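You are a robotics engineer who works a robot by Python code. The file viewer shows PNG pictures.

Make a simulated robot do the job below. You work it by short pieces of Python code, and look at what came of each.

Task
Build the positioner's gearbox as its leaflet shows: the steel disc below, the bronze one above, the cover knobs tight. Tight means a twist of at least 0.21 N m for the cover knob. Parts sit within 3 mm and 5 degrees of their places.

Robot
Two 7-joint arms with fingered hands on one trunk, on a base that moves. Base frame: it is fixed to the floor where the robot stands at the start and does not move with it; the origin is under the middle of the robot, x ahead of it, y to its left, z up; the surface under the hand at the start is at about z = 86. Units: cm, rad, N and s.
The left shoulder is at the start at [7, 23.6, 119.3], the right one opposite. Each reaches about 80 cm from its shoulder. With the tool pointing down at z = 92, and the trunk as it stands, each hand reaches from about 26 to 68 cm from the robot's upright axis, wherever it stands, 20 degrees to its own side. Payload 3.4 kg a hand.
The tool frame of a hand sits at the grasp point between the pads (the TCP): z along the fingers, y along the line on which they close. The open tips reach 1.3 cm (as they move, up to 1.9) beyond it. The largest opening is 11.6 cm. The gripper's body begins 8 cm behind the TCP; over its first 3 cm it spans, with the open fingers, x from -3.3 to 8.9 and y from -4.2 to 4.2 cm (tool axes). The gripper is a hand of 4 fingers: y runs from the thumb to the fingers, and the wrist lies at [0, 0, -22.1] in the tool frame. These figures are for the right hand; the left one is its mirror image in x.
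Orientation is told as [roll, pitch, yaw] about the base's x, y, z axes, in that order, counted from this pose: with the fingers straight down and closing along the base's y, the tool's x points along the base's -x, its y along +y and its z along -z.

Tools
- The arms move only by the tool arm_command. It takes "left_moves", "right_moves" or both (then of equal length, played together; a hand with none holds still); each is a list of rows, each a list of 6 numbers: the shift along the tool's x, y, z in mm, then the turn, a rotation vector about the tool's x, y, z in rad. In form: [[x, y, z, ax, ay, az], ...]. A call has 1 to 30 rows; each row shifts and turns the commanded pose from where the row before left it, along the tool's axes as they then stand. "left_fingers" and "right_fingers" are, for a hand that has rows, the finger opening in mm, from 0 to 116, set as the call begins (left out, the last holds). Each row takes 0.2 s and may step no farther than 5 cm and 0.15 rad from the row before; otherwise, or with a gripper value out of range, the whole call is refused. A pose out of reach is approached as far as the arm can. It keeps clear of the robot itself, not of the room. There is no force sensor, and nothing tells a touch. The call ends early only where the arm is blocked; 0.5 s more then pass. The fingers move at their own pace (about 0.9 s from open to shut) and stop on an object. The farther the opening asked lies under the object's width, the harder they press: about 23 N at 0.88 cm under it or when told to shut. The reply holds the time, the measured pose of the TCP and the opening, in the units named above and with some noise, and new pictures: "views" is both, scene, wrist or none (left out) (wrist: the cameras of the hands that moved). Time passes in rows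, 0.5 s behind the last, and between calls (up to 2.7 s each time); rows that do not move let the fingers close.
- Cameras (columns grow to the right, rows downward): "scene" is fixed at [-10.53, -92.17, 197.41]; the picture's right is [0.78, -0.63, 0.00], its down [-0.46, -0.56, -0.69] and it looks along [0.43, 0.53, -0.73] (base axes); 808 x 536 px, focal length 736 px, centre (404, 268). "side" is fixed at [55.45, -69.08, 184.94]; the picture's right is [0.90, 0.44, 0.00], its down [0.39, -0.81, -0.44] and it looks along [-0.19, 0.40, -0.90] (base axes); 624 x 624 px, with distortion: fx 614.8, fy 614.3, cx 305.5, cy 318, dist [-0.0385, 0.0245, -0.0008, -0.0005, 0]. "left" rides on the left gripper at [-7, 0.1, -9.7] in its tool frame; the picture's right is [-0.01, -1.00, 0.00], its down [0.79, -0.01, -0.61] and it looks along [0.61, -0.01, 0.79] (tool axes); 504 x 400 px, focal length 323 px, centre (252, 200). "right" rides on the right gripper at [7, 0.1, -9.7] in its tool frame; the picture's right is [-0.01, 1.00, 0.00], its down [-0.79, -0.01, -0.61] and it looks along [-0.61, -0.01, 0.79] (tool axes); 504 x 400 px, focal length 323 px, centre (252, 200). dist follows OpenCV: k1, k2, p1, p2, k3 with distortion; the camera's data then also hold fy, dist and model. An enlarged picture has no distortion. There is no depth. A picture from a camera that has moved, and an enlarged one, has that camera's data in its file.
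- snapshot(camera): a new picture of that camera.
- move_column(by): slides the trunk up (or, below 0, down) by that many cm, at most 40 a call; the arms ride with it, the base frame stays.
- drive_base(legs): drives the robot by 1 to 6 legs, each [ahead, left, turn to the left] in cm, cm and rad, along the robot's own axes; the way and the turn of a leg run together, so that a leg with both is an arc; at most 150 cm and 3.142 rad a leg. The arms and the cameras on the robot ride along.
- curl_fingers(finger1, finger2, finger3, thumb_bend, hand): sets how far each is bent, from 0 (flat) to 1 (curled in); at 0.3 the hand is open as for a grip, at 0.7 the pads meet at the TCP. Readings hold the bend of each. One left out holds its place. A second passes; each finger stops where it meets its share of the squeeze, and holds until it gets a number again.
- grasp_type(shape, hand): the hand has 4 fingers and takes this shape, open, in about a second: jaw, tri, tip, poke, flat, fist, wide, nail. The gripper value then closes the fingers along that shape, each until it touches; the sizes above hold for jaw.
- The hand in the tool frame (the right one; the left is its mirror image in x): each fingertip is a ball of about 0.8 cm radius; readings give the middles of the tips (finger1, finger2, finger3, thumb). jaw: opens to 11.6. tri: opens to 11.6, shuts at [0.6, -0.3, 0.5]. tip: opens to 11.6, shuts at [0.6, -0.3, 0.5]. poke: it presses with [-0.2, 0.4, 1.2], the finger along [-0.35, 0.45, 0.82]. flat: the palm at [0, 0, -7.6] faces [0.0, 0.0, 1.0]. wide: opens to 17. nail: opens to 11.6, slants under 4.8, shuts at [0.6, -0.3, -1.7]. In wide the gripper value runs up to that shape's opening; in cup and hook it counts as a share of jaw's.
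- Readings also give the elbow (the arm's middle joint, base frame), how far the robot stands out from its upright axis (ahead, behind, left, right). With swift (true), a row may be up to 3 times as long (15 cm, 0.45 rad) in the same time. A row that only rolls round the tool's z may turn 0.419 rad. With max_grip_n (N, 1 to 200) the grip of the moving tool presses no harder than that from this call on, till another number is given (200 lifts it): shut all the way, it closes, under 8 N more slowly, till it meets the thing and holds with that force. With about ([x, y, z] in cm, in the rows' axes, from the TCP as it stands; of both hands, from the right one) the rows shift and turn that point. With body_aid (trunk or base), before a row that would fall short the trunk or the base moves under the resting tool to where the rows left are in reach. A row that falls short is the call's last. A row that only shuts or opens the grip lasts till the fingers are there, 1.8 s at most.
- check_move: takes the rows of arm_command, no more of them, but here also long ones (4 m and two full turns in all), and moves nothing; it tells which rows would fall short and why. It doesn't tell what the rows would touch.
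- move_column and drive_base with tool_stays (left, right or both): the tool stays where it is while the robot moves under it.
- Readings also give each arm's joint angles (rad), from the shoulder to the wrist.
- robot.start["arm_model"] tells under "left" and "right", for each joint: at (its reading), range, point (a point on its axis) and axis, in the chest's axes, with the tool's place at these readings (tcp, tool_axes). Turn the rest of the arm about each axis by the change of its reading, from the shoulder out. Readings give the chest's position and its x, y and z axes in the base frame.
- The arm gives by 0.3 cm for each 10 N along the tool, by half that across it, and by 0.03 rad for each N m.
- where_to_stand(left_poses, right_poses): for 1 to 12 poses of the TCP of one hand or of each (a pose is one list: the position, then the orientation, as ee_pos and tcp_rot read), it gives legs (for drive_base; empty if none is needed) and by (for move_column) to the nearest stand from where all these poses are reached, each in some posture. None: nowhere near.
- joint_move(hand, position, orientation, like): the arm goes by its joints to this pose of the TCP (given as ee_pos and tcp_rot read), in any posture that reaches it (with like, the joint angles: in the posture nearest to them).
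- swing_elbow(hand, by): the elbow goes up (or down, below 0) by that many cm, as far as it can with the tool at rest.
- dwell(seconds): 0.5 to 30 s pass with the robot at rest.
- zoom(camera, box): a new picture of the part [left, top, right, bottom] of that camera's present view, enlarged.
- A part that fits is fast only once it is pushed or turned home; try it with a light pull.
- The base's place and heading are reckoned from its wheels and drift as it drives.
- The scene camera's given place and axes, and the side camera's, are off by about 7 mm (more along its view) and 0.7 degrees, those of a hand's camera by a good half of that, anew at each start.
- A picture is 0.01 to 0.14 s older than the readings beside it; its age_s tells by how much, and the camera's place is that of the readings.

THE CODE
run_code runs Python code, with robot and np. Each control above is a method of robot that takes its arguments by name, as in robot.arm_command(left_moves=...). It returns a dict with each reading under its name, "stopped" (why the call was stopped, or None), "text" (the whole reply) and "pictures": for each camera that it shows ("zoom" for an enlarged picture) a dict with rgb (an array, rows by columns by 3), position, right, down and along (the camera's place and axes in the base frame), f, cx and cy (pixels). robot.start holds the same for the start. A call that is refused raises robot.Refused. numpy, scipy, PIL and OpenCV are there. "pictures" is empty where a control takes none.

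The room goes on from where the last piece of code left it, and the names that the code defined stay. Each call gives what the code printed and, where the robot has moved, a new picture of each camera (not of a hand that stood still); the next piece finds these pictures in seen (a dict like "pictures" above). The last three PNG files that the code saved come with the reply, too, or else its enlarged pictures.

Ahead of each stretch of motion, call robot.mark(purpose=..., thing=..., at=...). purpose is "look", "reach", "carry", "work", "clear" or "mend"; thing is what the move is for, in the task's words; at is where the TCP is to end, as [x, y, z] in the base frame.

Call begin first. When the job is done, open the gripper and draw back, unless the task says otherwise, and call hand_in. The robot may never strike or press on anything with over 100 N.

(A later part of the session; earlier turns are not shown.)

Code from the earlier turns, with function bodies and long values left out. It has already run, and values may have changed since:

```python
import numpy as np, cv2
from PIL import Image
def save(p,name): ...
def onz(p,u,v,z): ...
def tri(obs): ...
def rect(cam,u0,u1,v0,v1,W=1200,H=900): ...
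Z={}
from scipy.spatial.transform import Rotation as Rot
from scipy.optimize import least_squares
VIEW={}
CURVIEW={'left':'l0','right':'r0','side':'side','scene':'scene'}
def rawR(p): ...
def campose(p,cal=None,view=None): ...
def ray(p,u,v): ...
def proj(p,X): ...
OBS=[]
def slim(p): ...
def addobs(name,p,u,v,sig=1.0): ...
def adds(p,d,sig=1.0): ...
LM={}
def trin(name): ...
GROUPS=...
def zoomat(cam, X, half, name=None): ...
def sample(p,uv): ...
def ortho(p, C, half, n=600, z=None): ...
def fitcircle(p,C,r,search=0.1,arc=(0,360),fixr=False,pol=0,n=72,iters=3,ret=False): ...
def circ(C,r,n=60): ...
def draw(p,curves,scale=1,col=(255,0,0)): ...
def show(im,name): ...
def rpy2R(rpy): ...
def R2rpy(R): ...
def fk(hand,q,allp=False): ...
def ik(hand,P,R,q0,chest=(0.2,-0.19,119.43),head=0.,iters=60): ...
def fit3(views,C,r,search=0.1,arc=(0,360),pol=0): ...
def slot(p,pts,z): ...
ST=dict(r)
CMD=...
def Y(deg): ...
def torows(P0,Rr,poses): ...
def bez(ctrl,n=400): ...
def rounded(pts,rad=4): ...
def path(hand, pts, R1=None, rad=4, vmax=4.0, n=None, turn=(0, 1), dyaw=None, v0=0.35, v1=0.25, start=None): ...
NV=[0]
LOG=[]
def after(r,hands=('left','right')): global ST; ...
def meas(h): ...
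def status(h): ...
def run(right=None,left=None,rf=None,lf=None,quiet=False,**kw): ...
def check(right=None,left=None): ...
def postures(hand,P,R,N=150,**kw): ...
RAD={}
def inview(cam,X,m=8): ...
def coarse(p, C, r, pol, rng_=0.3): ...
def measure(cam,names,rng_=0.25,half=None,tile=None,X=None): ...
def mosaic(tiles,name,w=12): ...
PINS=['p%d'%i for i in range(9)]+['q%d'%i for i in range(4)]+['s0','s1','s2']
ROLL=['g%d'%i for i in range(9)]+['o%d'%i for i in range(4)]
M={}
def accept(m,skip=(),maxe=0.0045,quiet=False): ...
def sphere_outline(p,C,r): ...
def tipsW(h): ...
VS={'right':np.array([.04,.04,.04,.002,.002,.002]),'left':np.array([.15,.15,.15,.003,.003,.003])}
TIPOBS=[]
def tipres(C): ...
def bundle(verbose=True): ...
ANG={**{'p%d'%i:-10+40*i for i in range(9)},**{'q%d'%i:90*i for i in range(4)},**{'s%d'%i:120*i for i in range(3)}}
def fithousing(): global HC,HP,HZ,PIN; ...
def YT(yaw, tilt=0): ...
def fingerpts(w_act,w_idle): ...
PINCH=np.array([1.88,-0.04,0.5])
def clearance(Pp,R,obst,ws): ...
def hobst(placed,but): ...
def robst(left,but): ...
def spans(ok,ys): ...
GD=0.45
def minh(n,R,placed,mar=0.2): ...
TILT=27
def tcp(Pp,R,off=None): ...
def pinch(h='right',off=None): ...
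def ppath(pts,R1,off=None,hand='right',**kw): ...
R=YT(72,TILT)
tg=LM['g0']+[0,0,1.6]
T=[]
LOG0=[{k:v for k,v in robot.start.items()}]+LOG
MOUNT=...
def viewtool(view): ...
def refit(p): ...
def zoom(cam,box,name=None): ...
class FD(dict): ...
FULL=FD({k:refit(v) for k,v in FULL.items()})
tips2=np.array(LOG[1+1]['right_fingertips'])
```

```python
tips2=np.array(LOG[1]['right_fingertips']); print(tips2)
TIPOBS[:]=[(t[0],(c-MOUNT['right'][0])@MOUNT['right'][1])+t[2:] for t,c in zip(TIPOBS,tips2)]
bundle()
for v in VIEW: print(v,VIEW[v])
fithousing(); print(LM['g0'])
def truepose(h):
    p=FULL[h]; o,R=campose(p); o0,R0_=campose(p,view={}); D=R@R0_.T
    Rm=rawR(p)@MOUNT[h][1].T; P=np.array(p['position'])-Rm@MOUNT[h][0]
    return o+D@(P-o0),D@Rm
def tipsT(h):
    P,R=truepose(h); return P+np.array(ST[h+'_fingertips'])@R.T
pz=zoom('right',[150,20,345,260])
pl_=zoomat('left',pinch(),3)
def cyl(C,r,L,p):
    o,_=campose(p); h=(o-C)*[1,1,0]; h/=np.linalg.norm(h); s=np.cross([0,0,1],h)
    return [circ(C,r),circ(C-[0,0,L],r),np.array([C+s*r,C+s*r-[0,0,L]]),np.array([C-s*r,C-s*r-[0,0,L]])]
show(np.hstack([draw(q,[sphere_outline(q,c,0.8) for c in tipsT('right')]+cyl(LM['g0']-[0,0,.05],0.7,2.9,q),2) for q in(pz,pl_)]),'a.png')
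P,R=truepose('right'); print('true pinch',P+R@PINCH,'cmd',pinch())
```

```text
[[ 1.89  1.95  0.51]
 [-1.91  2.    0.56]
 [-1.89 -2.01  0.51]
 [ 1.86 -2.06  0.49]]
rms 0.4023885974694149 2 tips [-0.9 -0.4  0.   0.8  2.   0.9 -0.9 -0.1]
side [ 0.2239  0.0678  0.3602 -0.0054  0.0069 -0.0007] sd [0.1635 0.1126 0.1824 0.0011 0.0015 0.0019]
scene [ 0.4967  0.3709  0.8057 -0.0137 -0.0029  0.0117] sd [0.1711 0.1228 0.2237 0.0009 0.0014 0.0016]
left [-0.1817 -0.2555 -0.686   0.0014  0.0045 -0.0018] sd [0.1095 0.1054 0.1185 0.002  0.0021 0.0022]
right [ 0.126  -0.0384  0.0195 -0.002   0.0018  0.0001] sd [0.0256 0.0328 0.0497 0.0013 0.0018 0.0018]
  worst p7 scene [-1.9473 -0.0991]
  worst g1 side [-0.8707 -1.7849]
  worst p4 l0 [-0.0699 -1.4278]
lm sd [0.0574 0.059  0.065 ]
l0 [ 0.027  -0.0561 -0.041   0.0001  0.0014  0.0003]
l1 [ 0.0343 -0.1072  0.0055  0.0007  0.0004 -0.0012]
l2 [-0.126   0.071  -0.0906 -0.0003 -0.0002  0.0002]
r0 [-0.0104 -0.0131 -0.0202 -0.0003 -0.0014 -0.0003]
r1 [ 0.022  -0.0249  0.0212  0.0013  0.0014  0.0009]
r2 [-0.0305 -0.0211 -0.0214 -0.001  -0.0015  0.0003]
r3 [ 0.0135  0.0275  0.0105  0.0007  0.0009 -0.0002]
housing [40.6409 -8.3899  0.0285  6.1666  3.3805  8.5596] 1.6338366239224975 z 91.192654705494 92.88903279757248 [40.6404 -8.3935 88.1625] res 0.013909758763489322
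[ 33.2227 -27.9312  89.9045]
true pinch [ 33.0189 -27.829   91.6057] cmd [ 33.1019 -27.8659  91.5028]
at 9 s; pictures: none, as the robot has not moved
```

View /workdir/runs/start0/a.png

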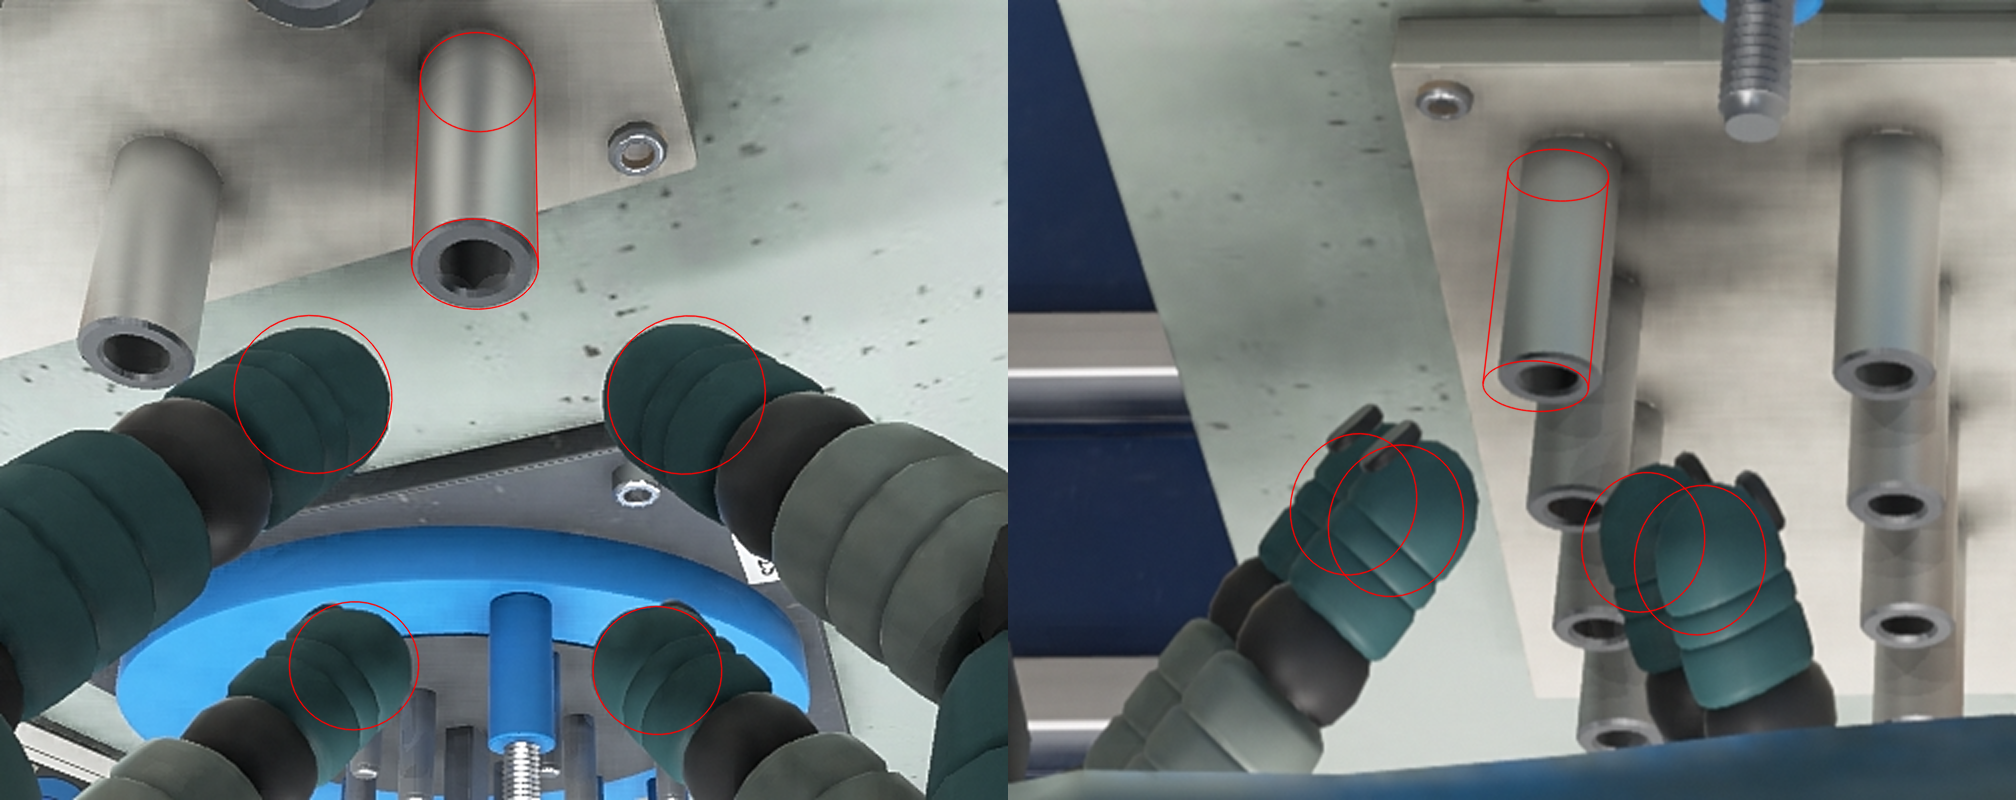

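```python
PINCH=np.array([1.9,0,0.5])
def tpinch(off=None,h='right'):
    P,R=truepose(h); return P+R@(PINCH if off is None else off)
def register(cam,m,skip=(),maxe=0.0045,verbose=True,sig=None):
    view=CURVIEW[cam]; use=[]
    for n,(p,c,rr,e) in m.items():
        if n in skip or e>maxe or abs(rr-RAD[n][0])>0.05: continue
        use.append((n,p,proj(p,c)))
    sg=VS[cam] if sig is None else np.array(sig)
    def res(v):
        VIEW[view]=v; out=[v/sg]
        for n,p,uv in use:
            o,R=campose(p); X=PIN.get(n,LM[n]) if n in ANG else LM[n]; d=((X-o)@R)[2]
            out.append((proj(p,X)-uv)*d/p['f']/(0.03 if n[0] in'pq' else 0.012))
        return np.concatenate(out)
    s=least_squares(res,np.zeros(6),loss='soft_l1',f_scale=2,x_scale=sg); r_=res(s.x)
    if verbose: print('reg',cam,s.x.round(3),{u[0]:r_[6+2*i:8+2*i].round(1).tolist() for i,u in enumerate(use)})
    return s.x
R=CMD['right'][1]; tg=LM['g0']-[0,0,GD]; d=tg-tpinch(); print(d)
p0_=pinch()
r=run(ppath([p0_+d*[1,1,0.4],p0_+d],R,n=3,rad=0.5))
m=measure('right',['g0','g5','g6','o0']); register('right',m); print('pinch-target',tpinch()-tg)
pz=zoom('right',[170,40,325,200]); show(draw(pz,[sphere_outline(pz,c,0.8) for c in tipsT('right')]+cyl(LM['g0']-[0,0,.05],0.7,2.9,pz),2),'a.png')
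```

```text
[ 0.2473 -0.0973 -2.1422]
right t 9.6 pos [ 33.68 -26.48  90.7 ] rpy [0.001, -0.471, 1.259] err [-0.08  0.09  0.04] [0.    0.001 0.003] w 2.16 stop None
   tips [[1.92, 1.93, 0.43], [-1.91, 1.91, 0.52], [-1.83, -1.88, 0.56], [1.94, -1.91, 0.47]] q [0.312, 1.806, -0.744, 2.339, -1.326, 0.747, 0.756] chest [0.28, -0.15, 119.25]
reg right [ 0.004 -0.019 -0.008  0.001  0.     0.   ] {'g0': [0.1, 0.1], 'g6': [-0.3, 0.0], 'o0': [0.2, -0.2]}
pinch-target [-0.0091  0.0394 -0.0827]
at 10 s; pictures: scene, right, side, a.png
```

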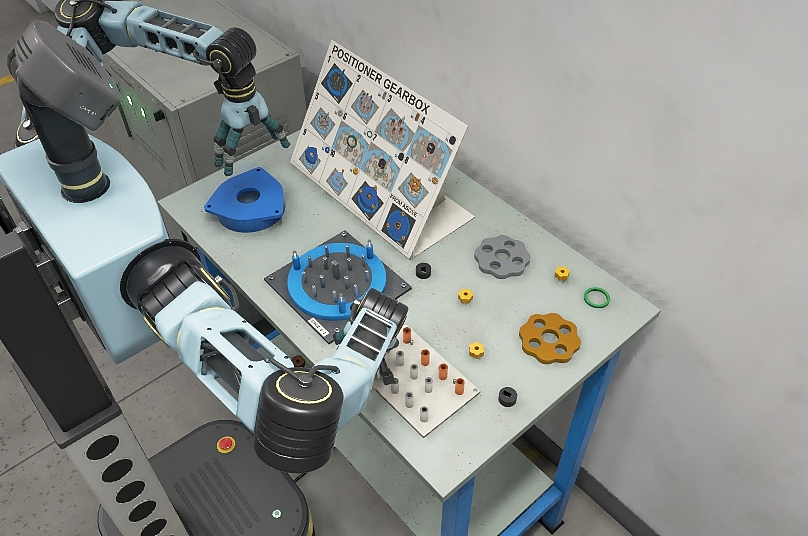

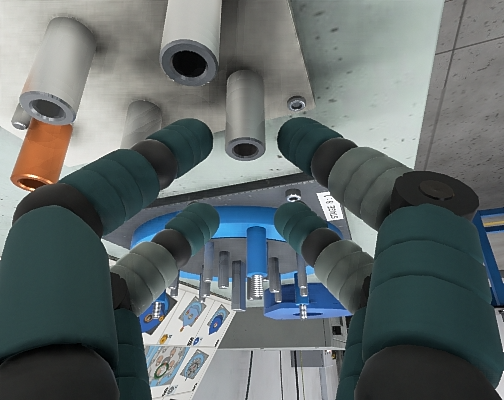

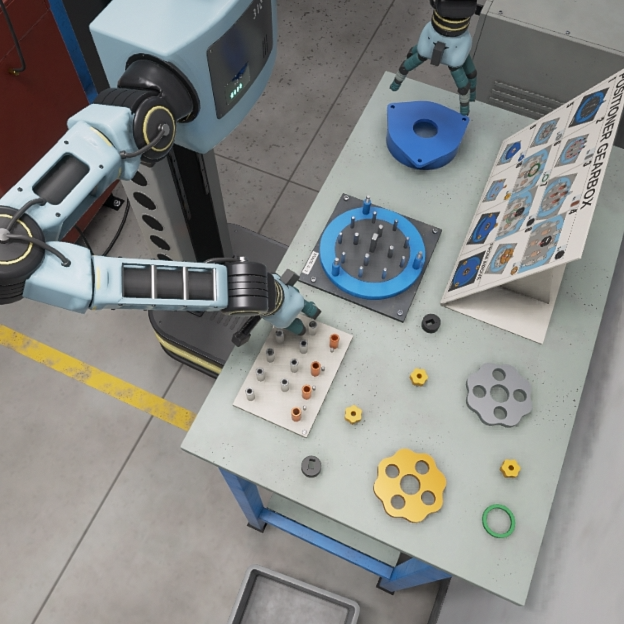

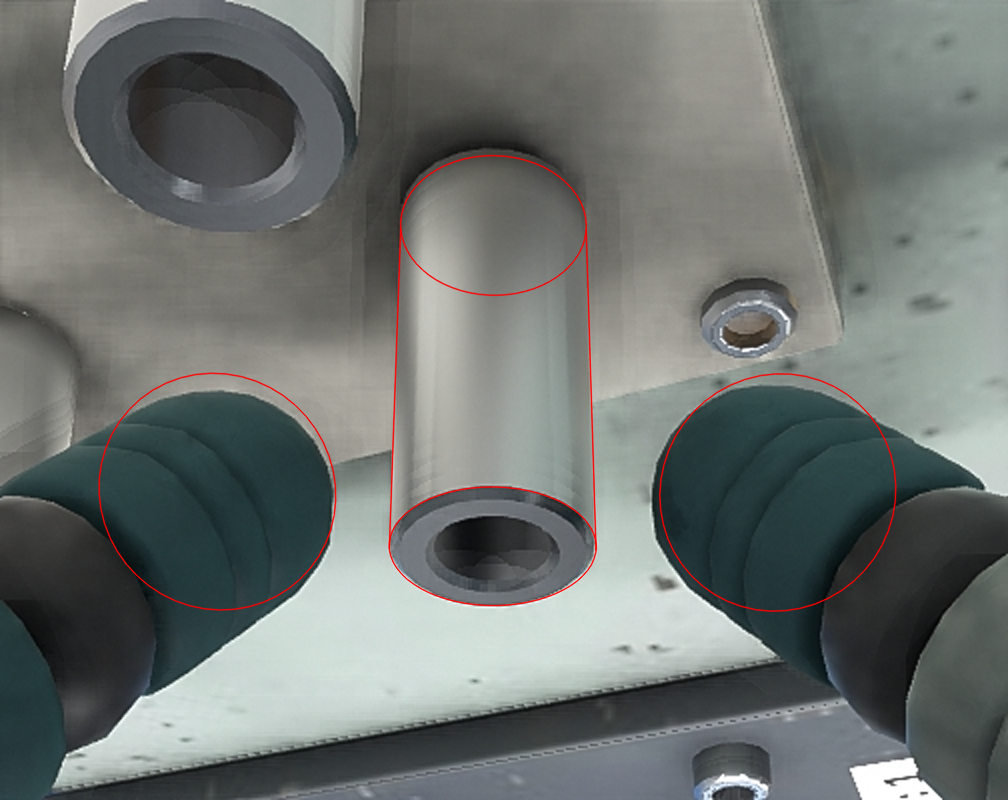

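```python
def hold(h='right',n=1): return [(CMD[h][0].copy(),CMD[h][1].copy())]*n
r=run(hold(),rf=10)
m=measure('right',['g0','g5','g6','o0']); register('right',m,skip=['g0']); print(m['g0'][1:],LM['g0'])
pz=zoom('right',[170,40,325,200]); show(draw(pz,[sphere_outline(pz,c,0.8) for c in tipsT('right')]+cyl(LM['g0']-[0,0,.05],0.7,2.9,pz),2),'a.png')
```

```text
right t 11.1 pos [ 33.68 -26.47  90.7 ] rpy [0.001, -0.471, 1.259] err [-0.08  0.1   0.04] [0.    0.001 0.003] w 1.03 stop None
   tips [[1.97, 1.29, 0.37], [-1.89, 0.68, 0.28], [-1.85, -0.69, 0.24], [1.88, -1.22, 0.42]] q [0.312, 1.808, -0.744, 2.34, -1.328, 0.747, 0.757] chest [0.28, -0.15, 119.25]
reg right [-0.002 -0.024 -0.003  0.001  0.001  0.   ] {'g6': [-0.4, -0.1], 'o0': [0.3, -0.1]}
(array([ 33.3177, -27.8073,  89.9045]), np.float64(0.47328638092277303), 0.006743453028828839) [ 33.2227 -27.9312  89.9045]
at 11 s; pictures: scene, right, side, a.png
```

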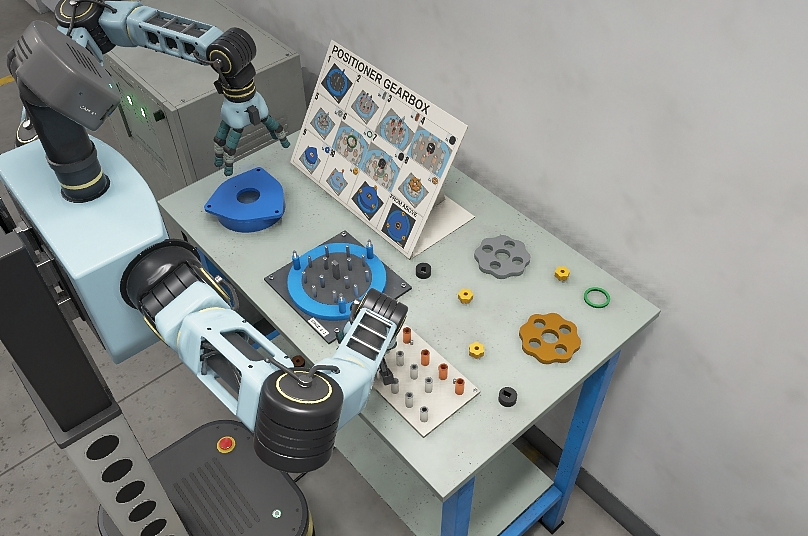

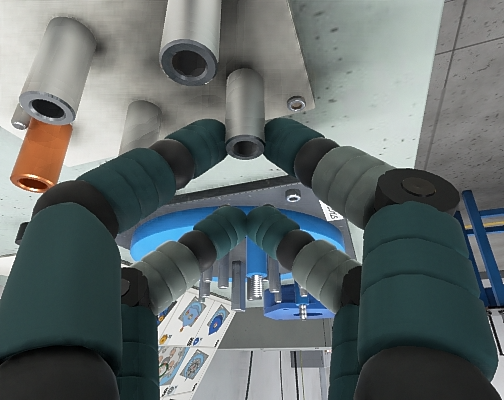

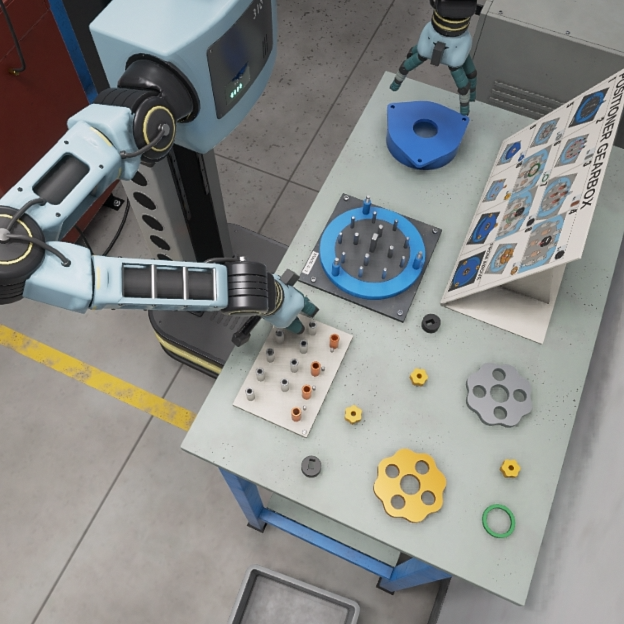

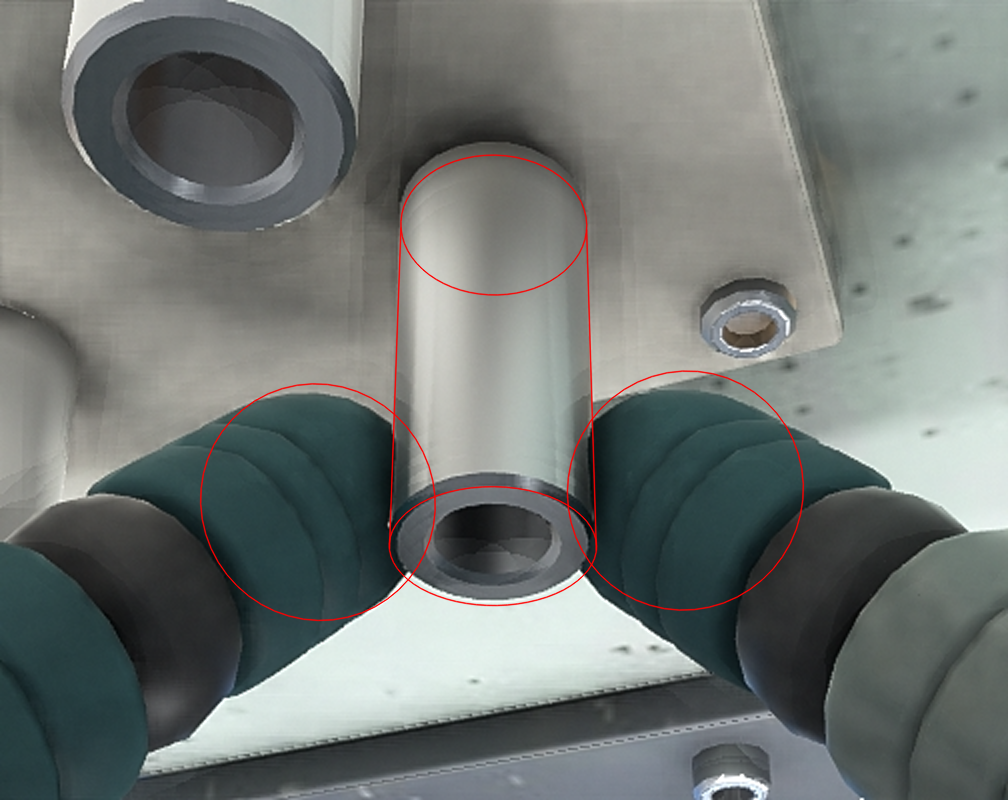

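```python
def carry_to(pin,yaw,gd=0.5,gap=1.0,zc=95.8,tilt=None,pre=0,rf=None,L=3.0,off=np.zeros(3),dyaw=None):
    R1=YT(yaw,TILT if tilt is None else tilt); a=pinch(); b=PIN[pin]+[0,0,gap+L-gd]+off
    ps=ppath([[a[0],a[1],zc],[b[0],b[1],zc+0.6],b],R1,rad=[3.8,3.0],vmax=3.2,turn=(0.22,0.95),dyaw=dyaw)
    c=check(ps).split('\n')[0]
    if 'every row' not in c: raise RuntimeError(c)
    robot.mark(purpose='carry',thing=('grey' if pin[0]=='p' else 'orange')+' roller',at=tcp(PIN[pin]-[0,0,gd],R1).tolist())
    return run(hold(n=pre)+ps,rf=rf)
carry_to('p8',75)
pz=zoom('right',[150,10,345,200]); 
T=[]
m=measure('right',PINS,tile=T,rng_=0.25); ml=measure('left',PINS,tile=T,rng_=0.3)
for mm in(m,ml): print({n:(round(float(v[2]),3),round(v[3],3),(v[1]-PIN[n])[:2].round(2).tolist()) for n,v in mm.items()})
mosaic(T,'b.png',13)
C=tpinch()+[0,0,0.5]; pl_=zoomat('left',C-[0,0,2],3)
show(np.hstack([draw(q,cyl(C-[0,0,.05],0.7,2.9,q)+[circ(PIN[n],0.2) for n in PINS],2) for q in(pz,pl_)]),'a.png')
```

```text
right t 14.3 pos [ 45.18 -11.45  95.9 ] rpy [0.005, -0.471, 1.304] err [ 0.06  0.13 -0.1 ] [ 0.001  0.004 -0.003] w 1.1 stop None
   tips [[1.83, 1.28, 0.53], [-1.88, 1.29, 0.39], [-1.88, -1.35, 0.49], [1.86, -1.36, 0.41]] q [0.737, 0.796, -0.714, 2.019, -1.824, 1.517, 1.187] chest [0.35, -0.08, 119.25]
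{'p0': (0.215, 0.009, [0.04, 0.07]), 'p1': (0.25, 0.008, [0.07, 0.08]), 'p2': (0.212, 0.008, [-0.3, 0.01]), 'p3': (0.218, 0.008, [-0.09, -0.04]), 'p4': (0.201, 0.001, [0.1, 0.13]), 'p8': (0.275, 0.003, [0.1, 0.11]), 'q0': (0.319, 0.013, [-0.0, -0.14]), 'q1': (0.311, 0.009, [0.01, 0.28]), 'q2': (0.293, 0.002, [0.09, 0.13]), 'q3': (0.317, 0.004, [0.07, 0.16]), 's0': (0.257, 0.008, [-0.13, 0.27]), 's1': (0.304, 0.012, [-0.11, 0.14])}
{'p0': (0.221, 0.006, [0.08, 0.23]), 'p1': (0.245, 0.008, [0.07, 0.16]), 'p2': (0.231, 0.005, [0.1, 0.17]), 'p3': (0.237, 0.005, [0.13, 0.18]), 'p4': (0.239, 0.005, [0.16, 0.2]), 'p5': (0.241, 0.005, [0.16, 0.22]), 'p6': (0.238, 0.005, [0.14, 0.24]), 'p7': (0.233, 0.004, [0.12, 0.24]), 'p8': (0.237, 0.003, [0.1, 0.24]), 'q0': (0.34, 0.006, [0.08, 0.19]), 'q1': (0.333, 0.006, [0.12, 0.2]), 'q2': (0.338, 0.005, [0.15, 0.22]), 'q3': (0.331, 0.004, [0.12, 0.22]), 's0': (0.271, 0.004, [-0.16, -0.31]), 's1': (0.298, 0.001, [0.15, 0.14]), 's2': (0.256, 0.003, [0.14, 0.26])}
at 14 s; pictures: scene, right, side, b.png
```

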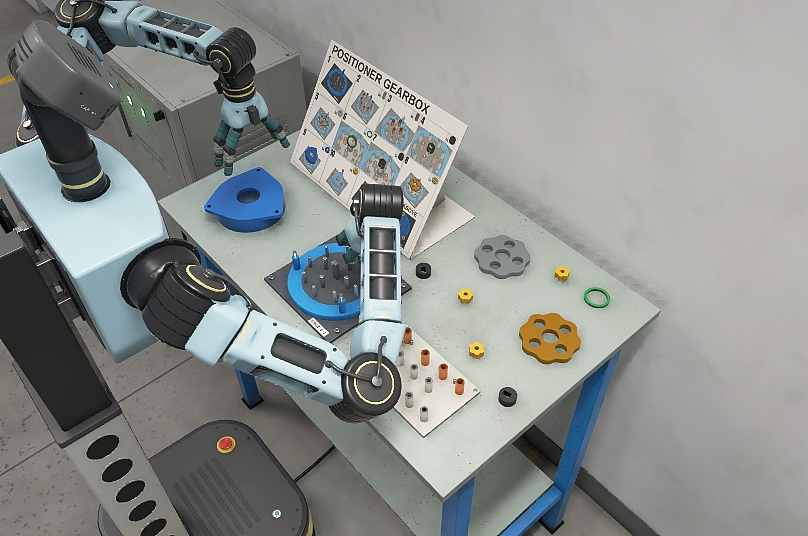

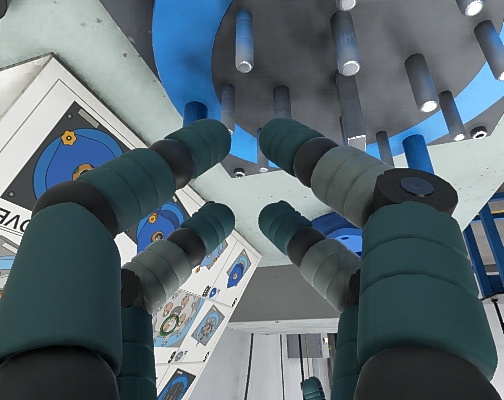

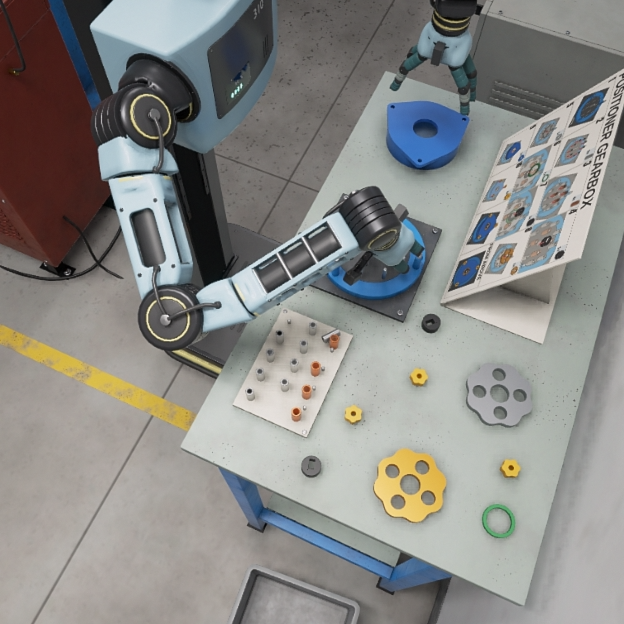

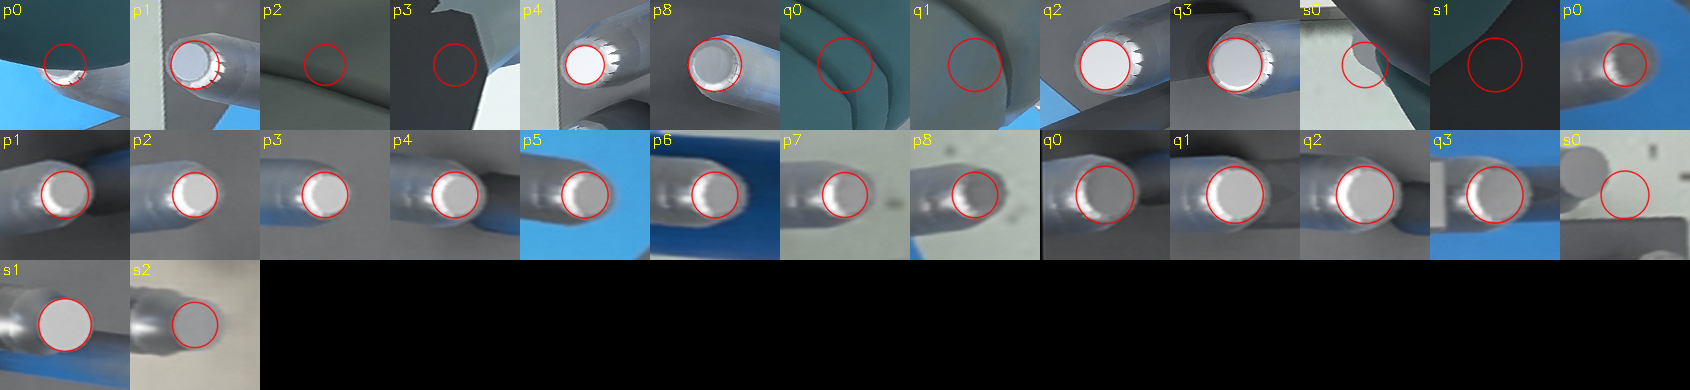

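```python
a=zoom('side',[270,295,374,399]); b=zoom('scene',[360,300,480,380]); c=zoom('left',[190,330,280,400])
Z['s_fall']=a;Z['c_fall']=b;Z['l_fall']=c
show(np.hstack([cv2.resize(a['rgb'],(900,900),interpolation=cv2.INTER_CUBIC),cv2.resize(c['rgb'],(1134,900),interpolation=cv2.INTER_CUBIC)]),'m1.png'); save(b,'m2.png')
T=[]; m=measure('side',ROLL[1:],tile=T); print({n:(round(float(v[2]),3),round(v[3],3),(v[1]-LM[n])[:2].round(2).tolist()) for n,v in m.items()})
```

```text
{'g1': (0.452, 0.001, [-0.02, 0.01]), 'g2': (0.453, 0.001, [-0.01, 0.0]), 'g3': (0.451, 0.001, [-0.01, 0.01]), 'g4': (0.452, 0.001, [0.01, -0.0]), 'g5': (0.451, 0.001, [-0.01, -0.0]), 'g6': (0.451, 0.001, [-0.01, 0.0]), 'g7': (0.453, 0.001, [0.01, 0.0]), 'g8': (0.451, 0.001, [0.01, -0.0]), 'o0': (0.552, 0.001, [0.03, -0.1]), 'o1': (0.551, 0.001, [0.0, 0.0]), 'o2': (0.551, 0.001, [0.01, -0.0]), 'o3': (0.552, 0.001, [0.01, -0.01])}
at 14 s; pictures: m2.png
```

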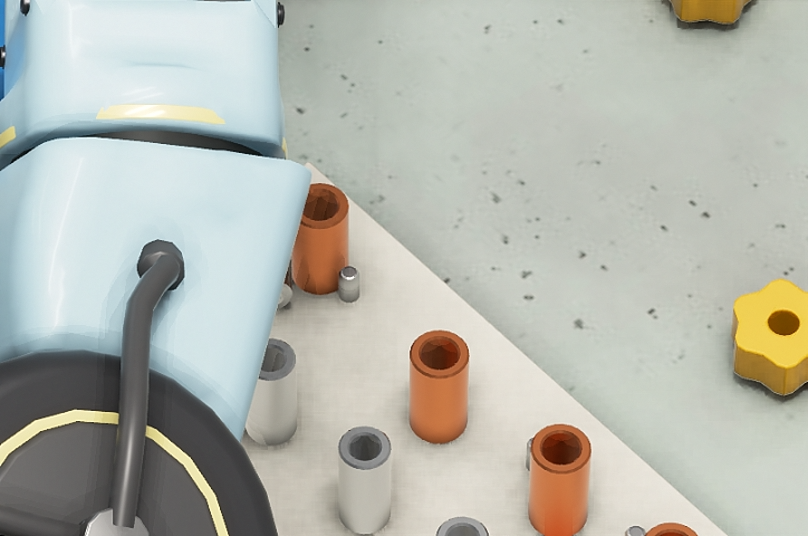

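View /workdir/runs/start0/m1.png

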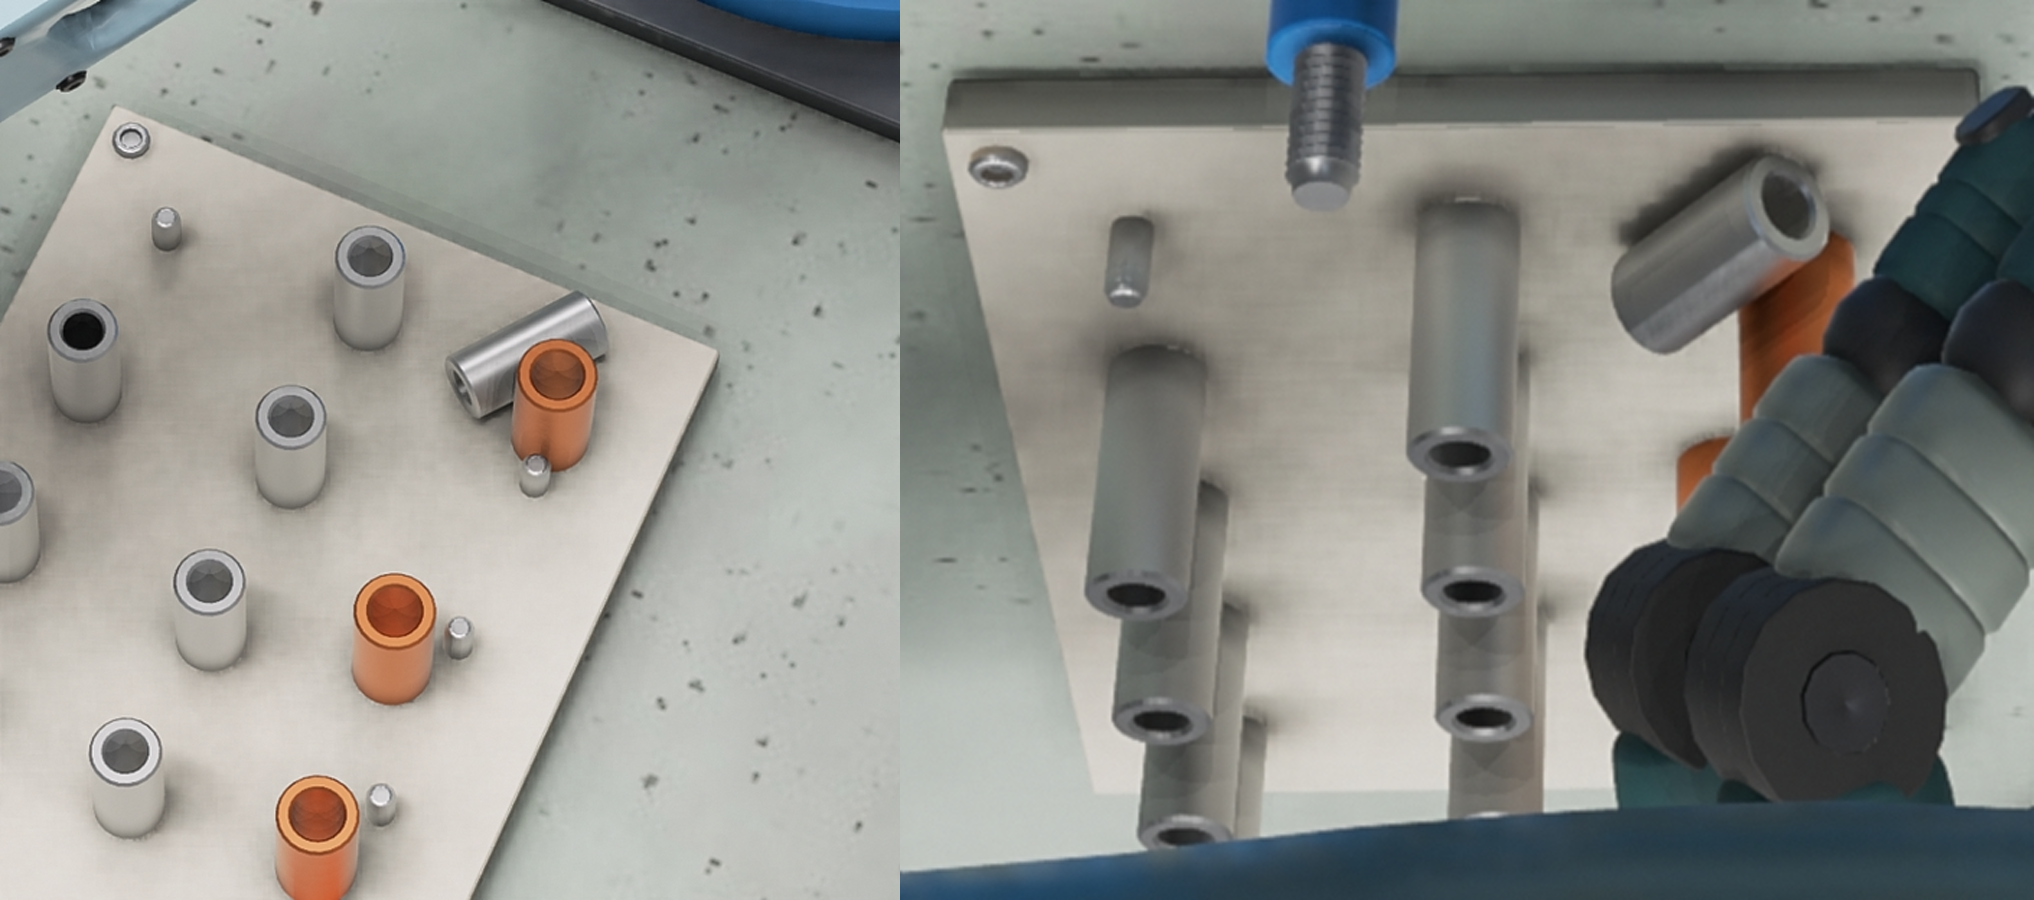

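```python
accept(m:=measure('right',['p4','q2','q3']),quiet=True)
def show(im,name):
    im=np.asarray(im)
    if im.shape[0]*im.shape[1]>1.15e6:
        s=np.sqrt(1.15e6/(im.shape[0]*im.shape[1])); im=cv2.resize(im,None,fx=s,fy=s,interpolation=cv2.INTER_AREA)
    Image.fromarray(im).save(name)
robot.mark(purpose='mend',thing='grey roller',at=(LM['g5']+[0,1.9,0]).tolist())
r=robot.grasp_type(shape='nail',hand='right'); after(r); status('right')
R=YT(125,0); a=pinch()
ps=ppath([LM['g5']+[0,0,5],LM['g5']+[0,0,2.0]],R,rad=3,vmax=3.2); print(check(ps).split('\n')[0],len(ps))
r=run(ps,rf=22)
pz=zoom('right',[110,60,385,300]); pl_=zoomat('left',pinch()+[0,0,1],3)
show(np.hstack([draw(q,[sphere_outline(q,c,0.8) for c in tipsT('right')],2) for q in(pz,pl_)]),'a.png')
```

```text
right t 15.2 pos [ 45.16 -11.49  95.93] rpy [0.005, -0.471, 1.304] err [ 0.04  0.09 -0.07] [ 0.001  0.004 -0.003] w 11.45 stop None
   tips [[1.96, 6.32, 0.52], [-1.93, 6.42, 0.51], [-1.93, -6.42, 0.46], [1.83, -6.51, 0.54]] q [0.737, 0.798, -0.712, 2.021, -1.824, 1.517, 1.187] chest [0.35, -0.08, 119.25]
every row is in reach 8
right t 17.4 pos [ 36.75 -26.19  92.3 ] rpy [-0.001, 0.0, 2.181] err [ 0.14  0.06 -0.11] [ 0.001 -0.001 -0.001] w 2.16 stop None
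   tips [[1.98, 1.9, -1.69], [-1.87, 1.9, -1.74], [-1.91, -1.85, -1.8], [1.85, -1.85, -1.71]] q [0.667, 1.204, -0.768, 2.262, -1.836, 1.698, 0.304] chest [0.31, -0.12, 119.25]
at 17 s; pictures: scene, right, side, a.png
```

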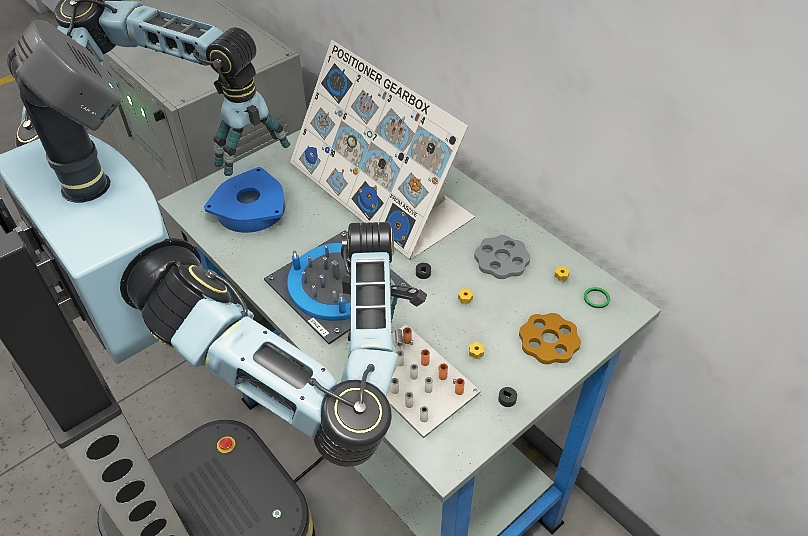

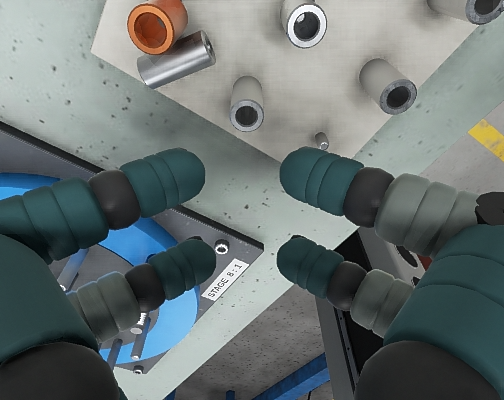

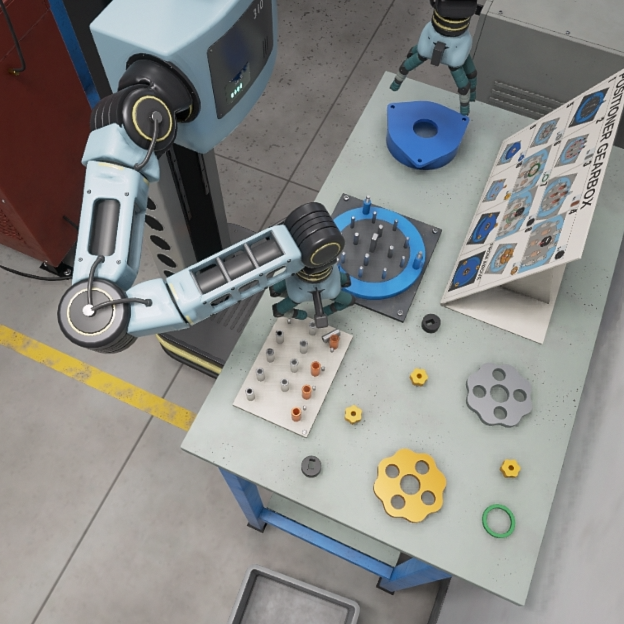

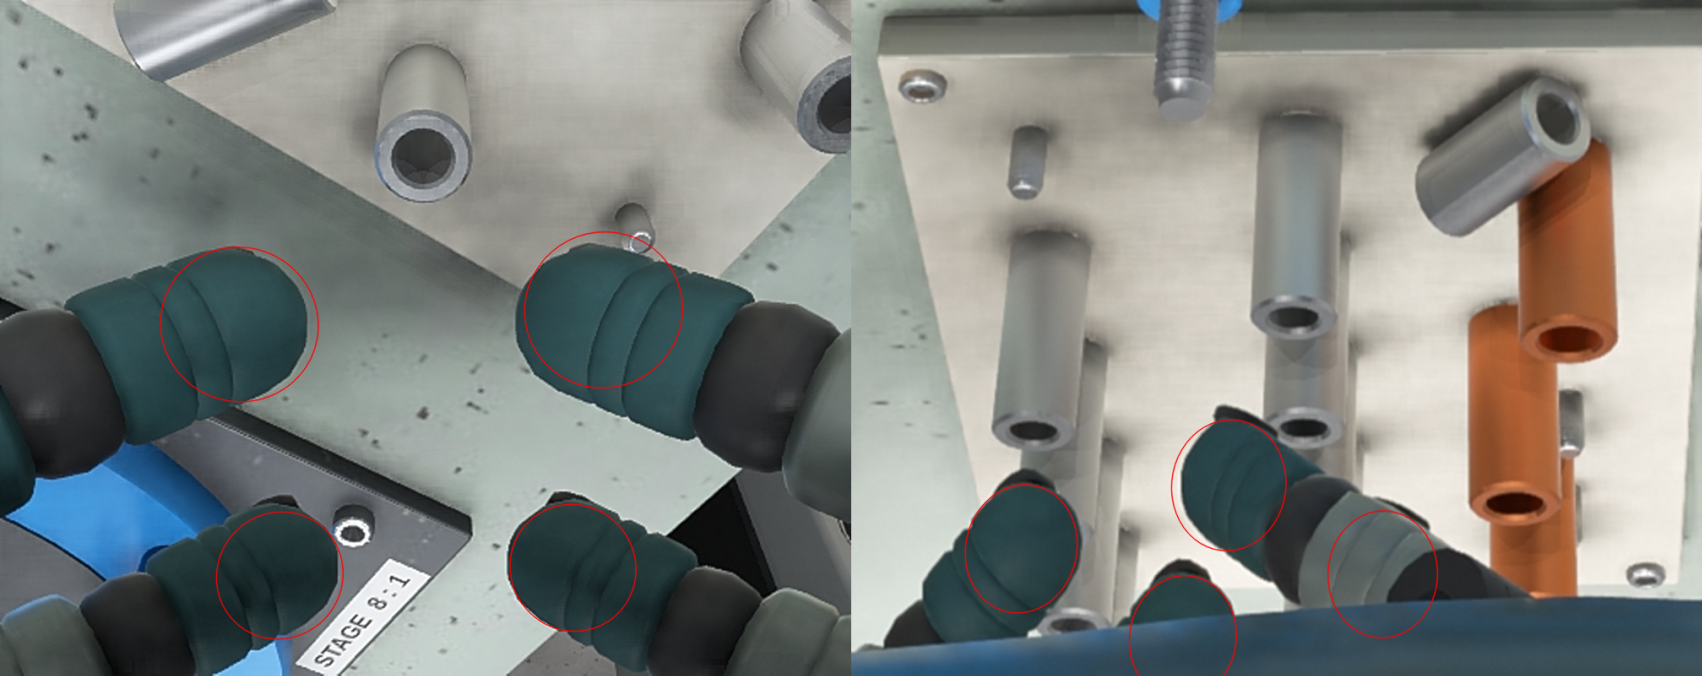

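```python
LM['o0b']=LM['o0']+[0.03,-0.1,0]; RAD['o0b']=RAD['o0']; GROUPS[4].append('o0b')
T=[]
m=measure('right',['g1','g5','g6','o0b','s2'],tile=T); print({n:(round(float(v[2]),3),round(v[3],3),(v[1]-LM[n])[:2].round(2).tolist()) for n,v in m.items()})
accept(m,skip=['s2','g1']); accept(measure('side',['o0b'])); accept(measure('scene',['o0b']))
keep=list(TIPOBS); TIPOBS[:]=[t[:5]+(1.0,) for t in keep]; bundle()
for v in VIEW: print(v,VIEW[v])
pz=zoom('right',[110,0,260,120]); Z['r_fall']=pz; save(pz,'b.png')
pq=zoom('right',[150,120,345,280]); show(draw(pq,[sphere_outline(pq,c,0.8) for c in tipsT('right')],2),'a.png')
```

```text
{'g1': (0.451, 0.001, [0.16, 0.1]), 'g5': (0.45, 0.001, [0.14, 0.05]), 'g6': (0.449, 0.001, [0.13, 0.09]), 'o0b': (0.548, 0.001, [0.09, 0.06]), 's2': (0.293, 0.001, [0.15, -0.1])}
took ['g5', 'g6', 'o0b']
took ['o0b']
took ['o0b']
rms 0.4009613889895077 5 tips [-1.   0.  -0.   0.   1.6  0.  -1.3  0. ]
side [ 0.2202  0.1193  0.1843 -0.0052  0.0073 -0.0006] sd [0.1593 0.1139 0.1641 0.001  0.0015 0.0017]
scene [ 0.5114  0.419   0.5542 -0.0134 -0.0029  0.0119] sd [0.162  0.1296 0.2009 0.0009 0.0013 0.0015]
left [-0.2168 -0.3544 -0.7488  0.0015  0.0043 -0.0017] sd [0.1061 0.1072 0.1144 0.002  0.002  0.0021]
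right [ 0.1262 -0.089   0.0531 -0.0015  0.0022  0.0006] sd [0.0251 0.0605 0.0548 0.0013 0.0017 0.0016]
  worst p7 scene [-1.9403 -0.1316]
  worst g1 side [-0.901  -1.7065]
  worst p4 l0 [-0.1043 -1.4529]
lm sd [0.047  0.0524 0.0853]
l0 [-0.0186 -0.0408 -0.0394 -0.      0.0011  0.0002]
l1 [-0.0178 -0.0898  0.0103  0.0007  0.0003 -0.0012]
l2 [-0.0408  0.0027 -0.1086 -0.0001  0.0001  0.0004]
r0 [-0.0177 -0.0033 -0.0324 -0.0011 -0.0015 -0.0004]
r1 [ 0.0365 -0.007   0.0449  0.0008  0.0014  0.0009]
r2 [-0.0529  0.001   0.0133 -0.0015 -0.0019  0.0002]
r3 [ 0.0026  0.0056  0.0268  0.0008  0.0005 -0.0001]
r4 [ 0.004  -0.0187 -0.0076  0.0008  0.0004  0.0005]
r5 [-0.0017 -0.024  -0.0034  0.0008  0.0006  0.0002]
r6 [ 0.012  -0.0311 -0.0157  0.0013  0.0009 -0.0006]
r8 [ 0.0592  0.0325 -0.0445 -0.0006  0.0016  0.0009]
at 17 s; pictures: b.png, a.png
```

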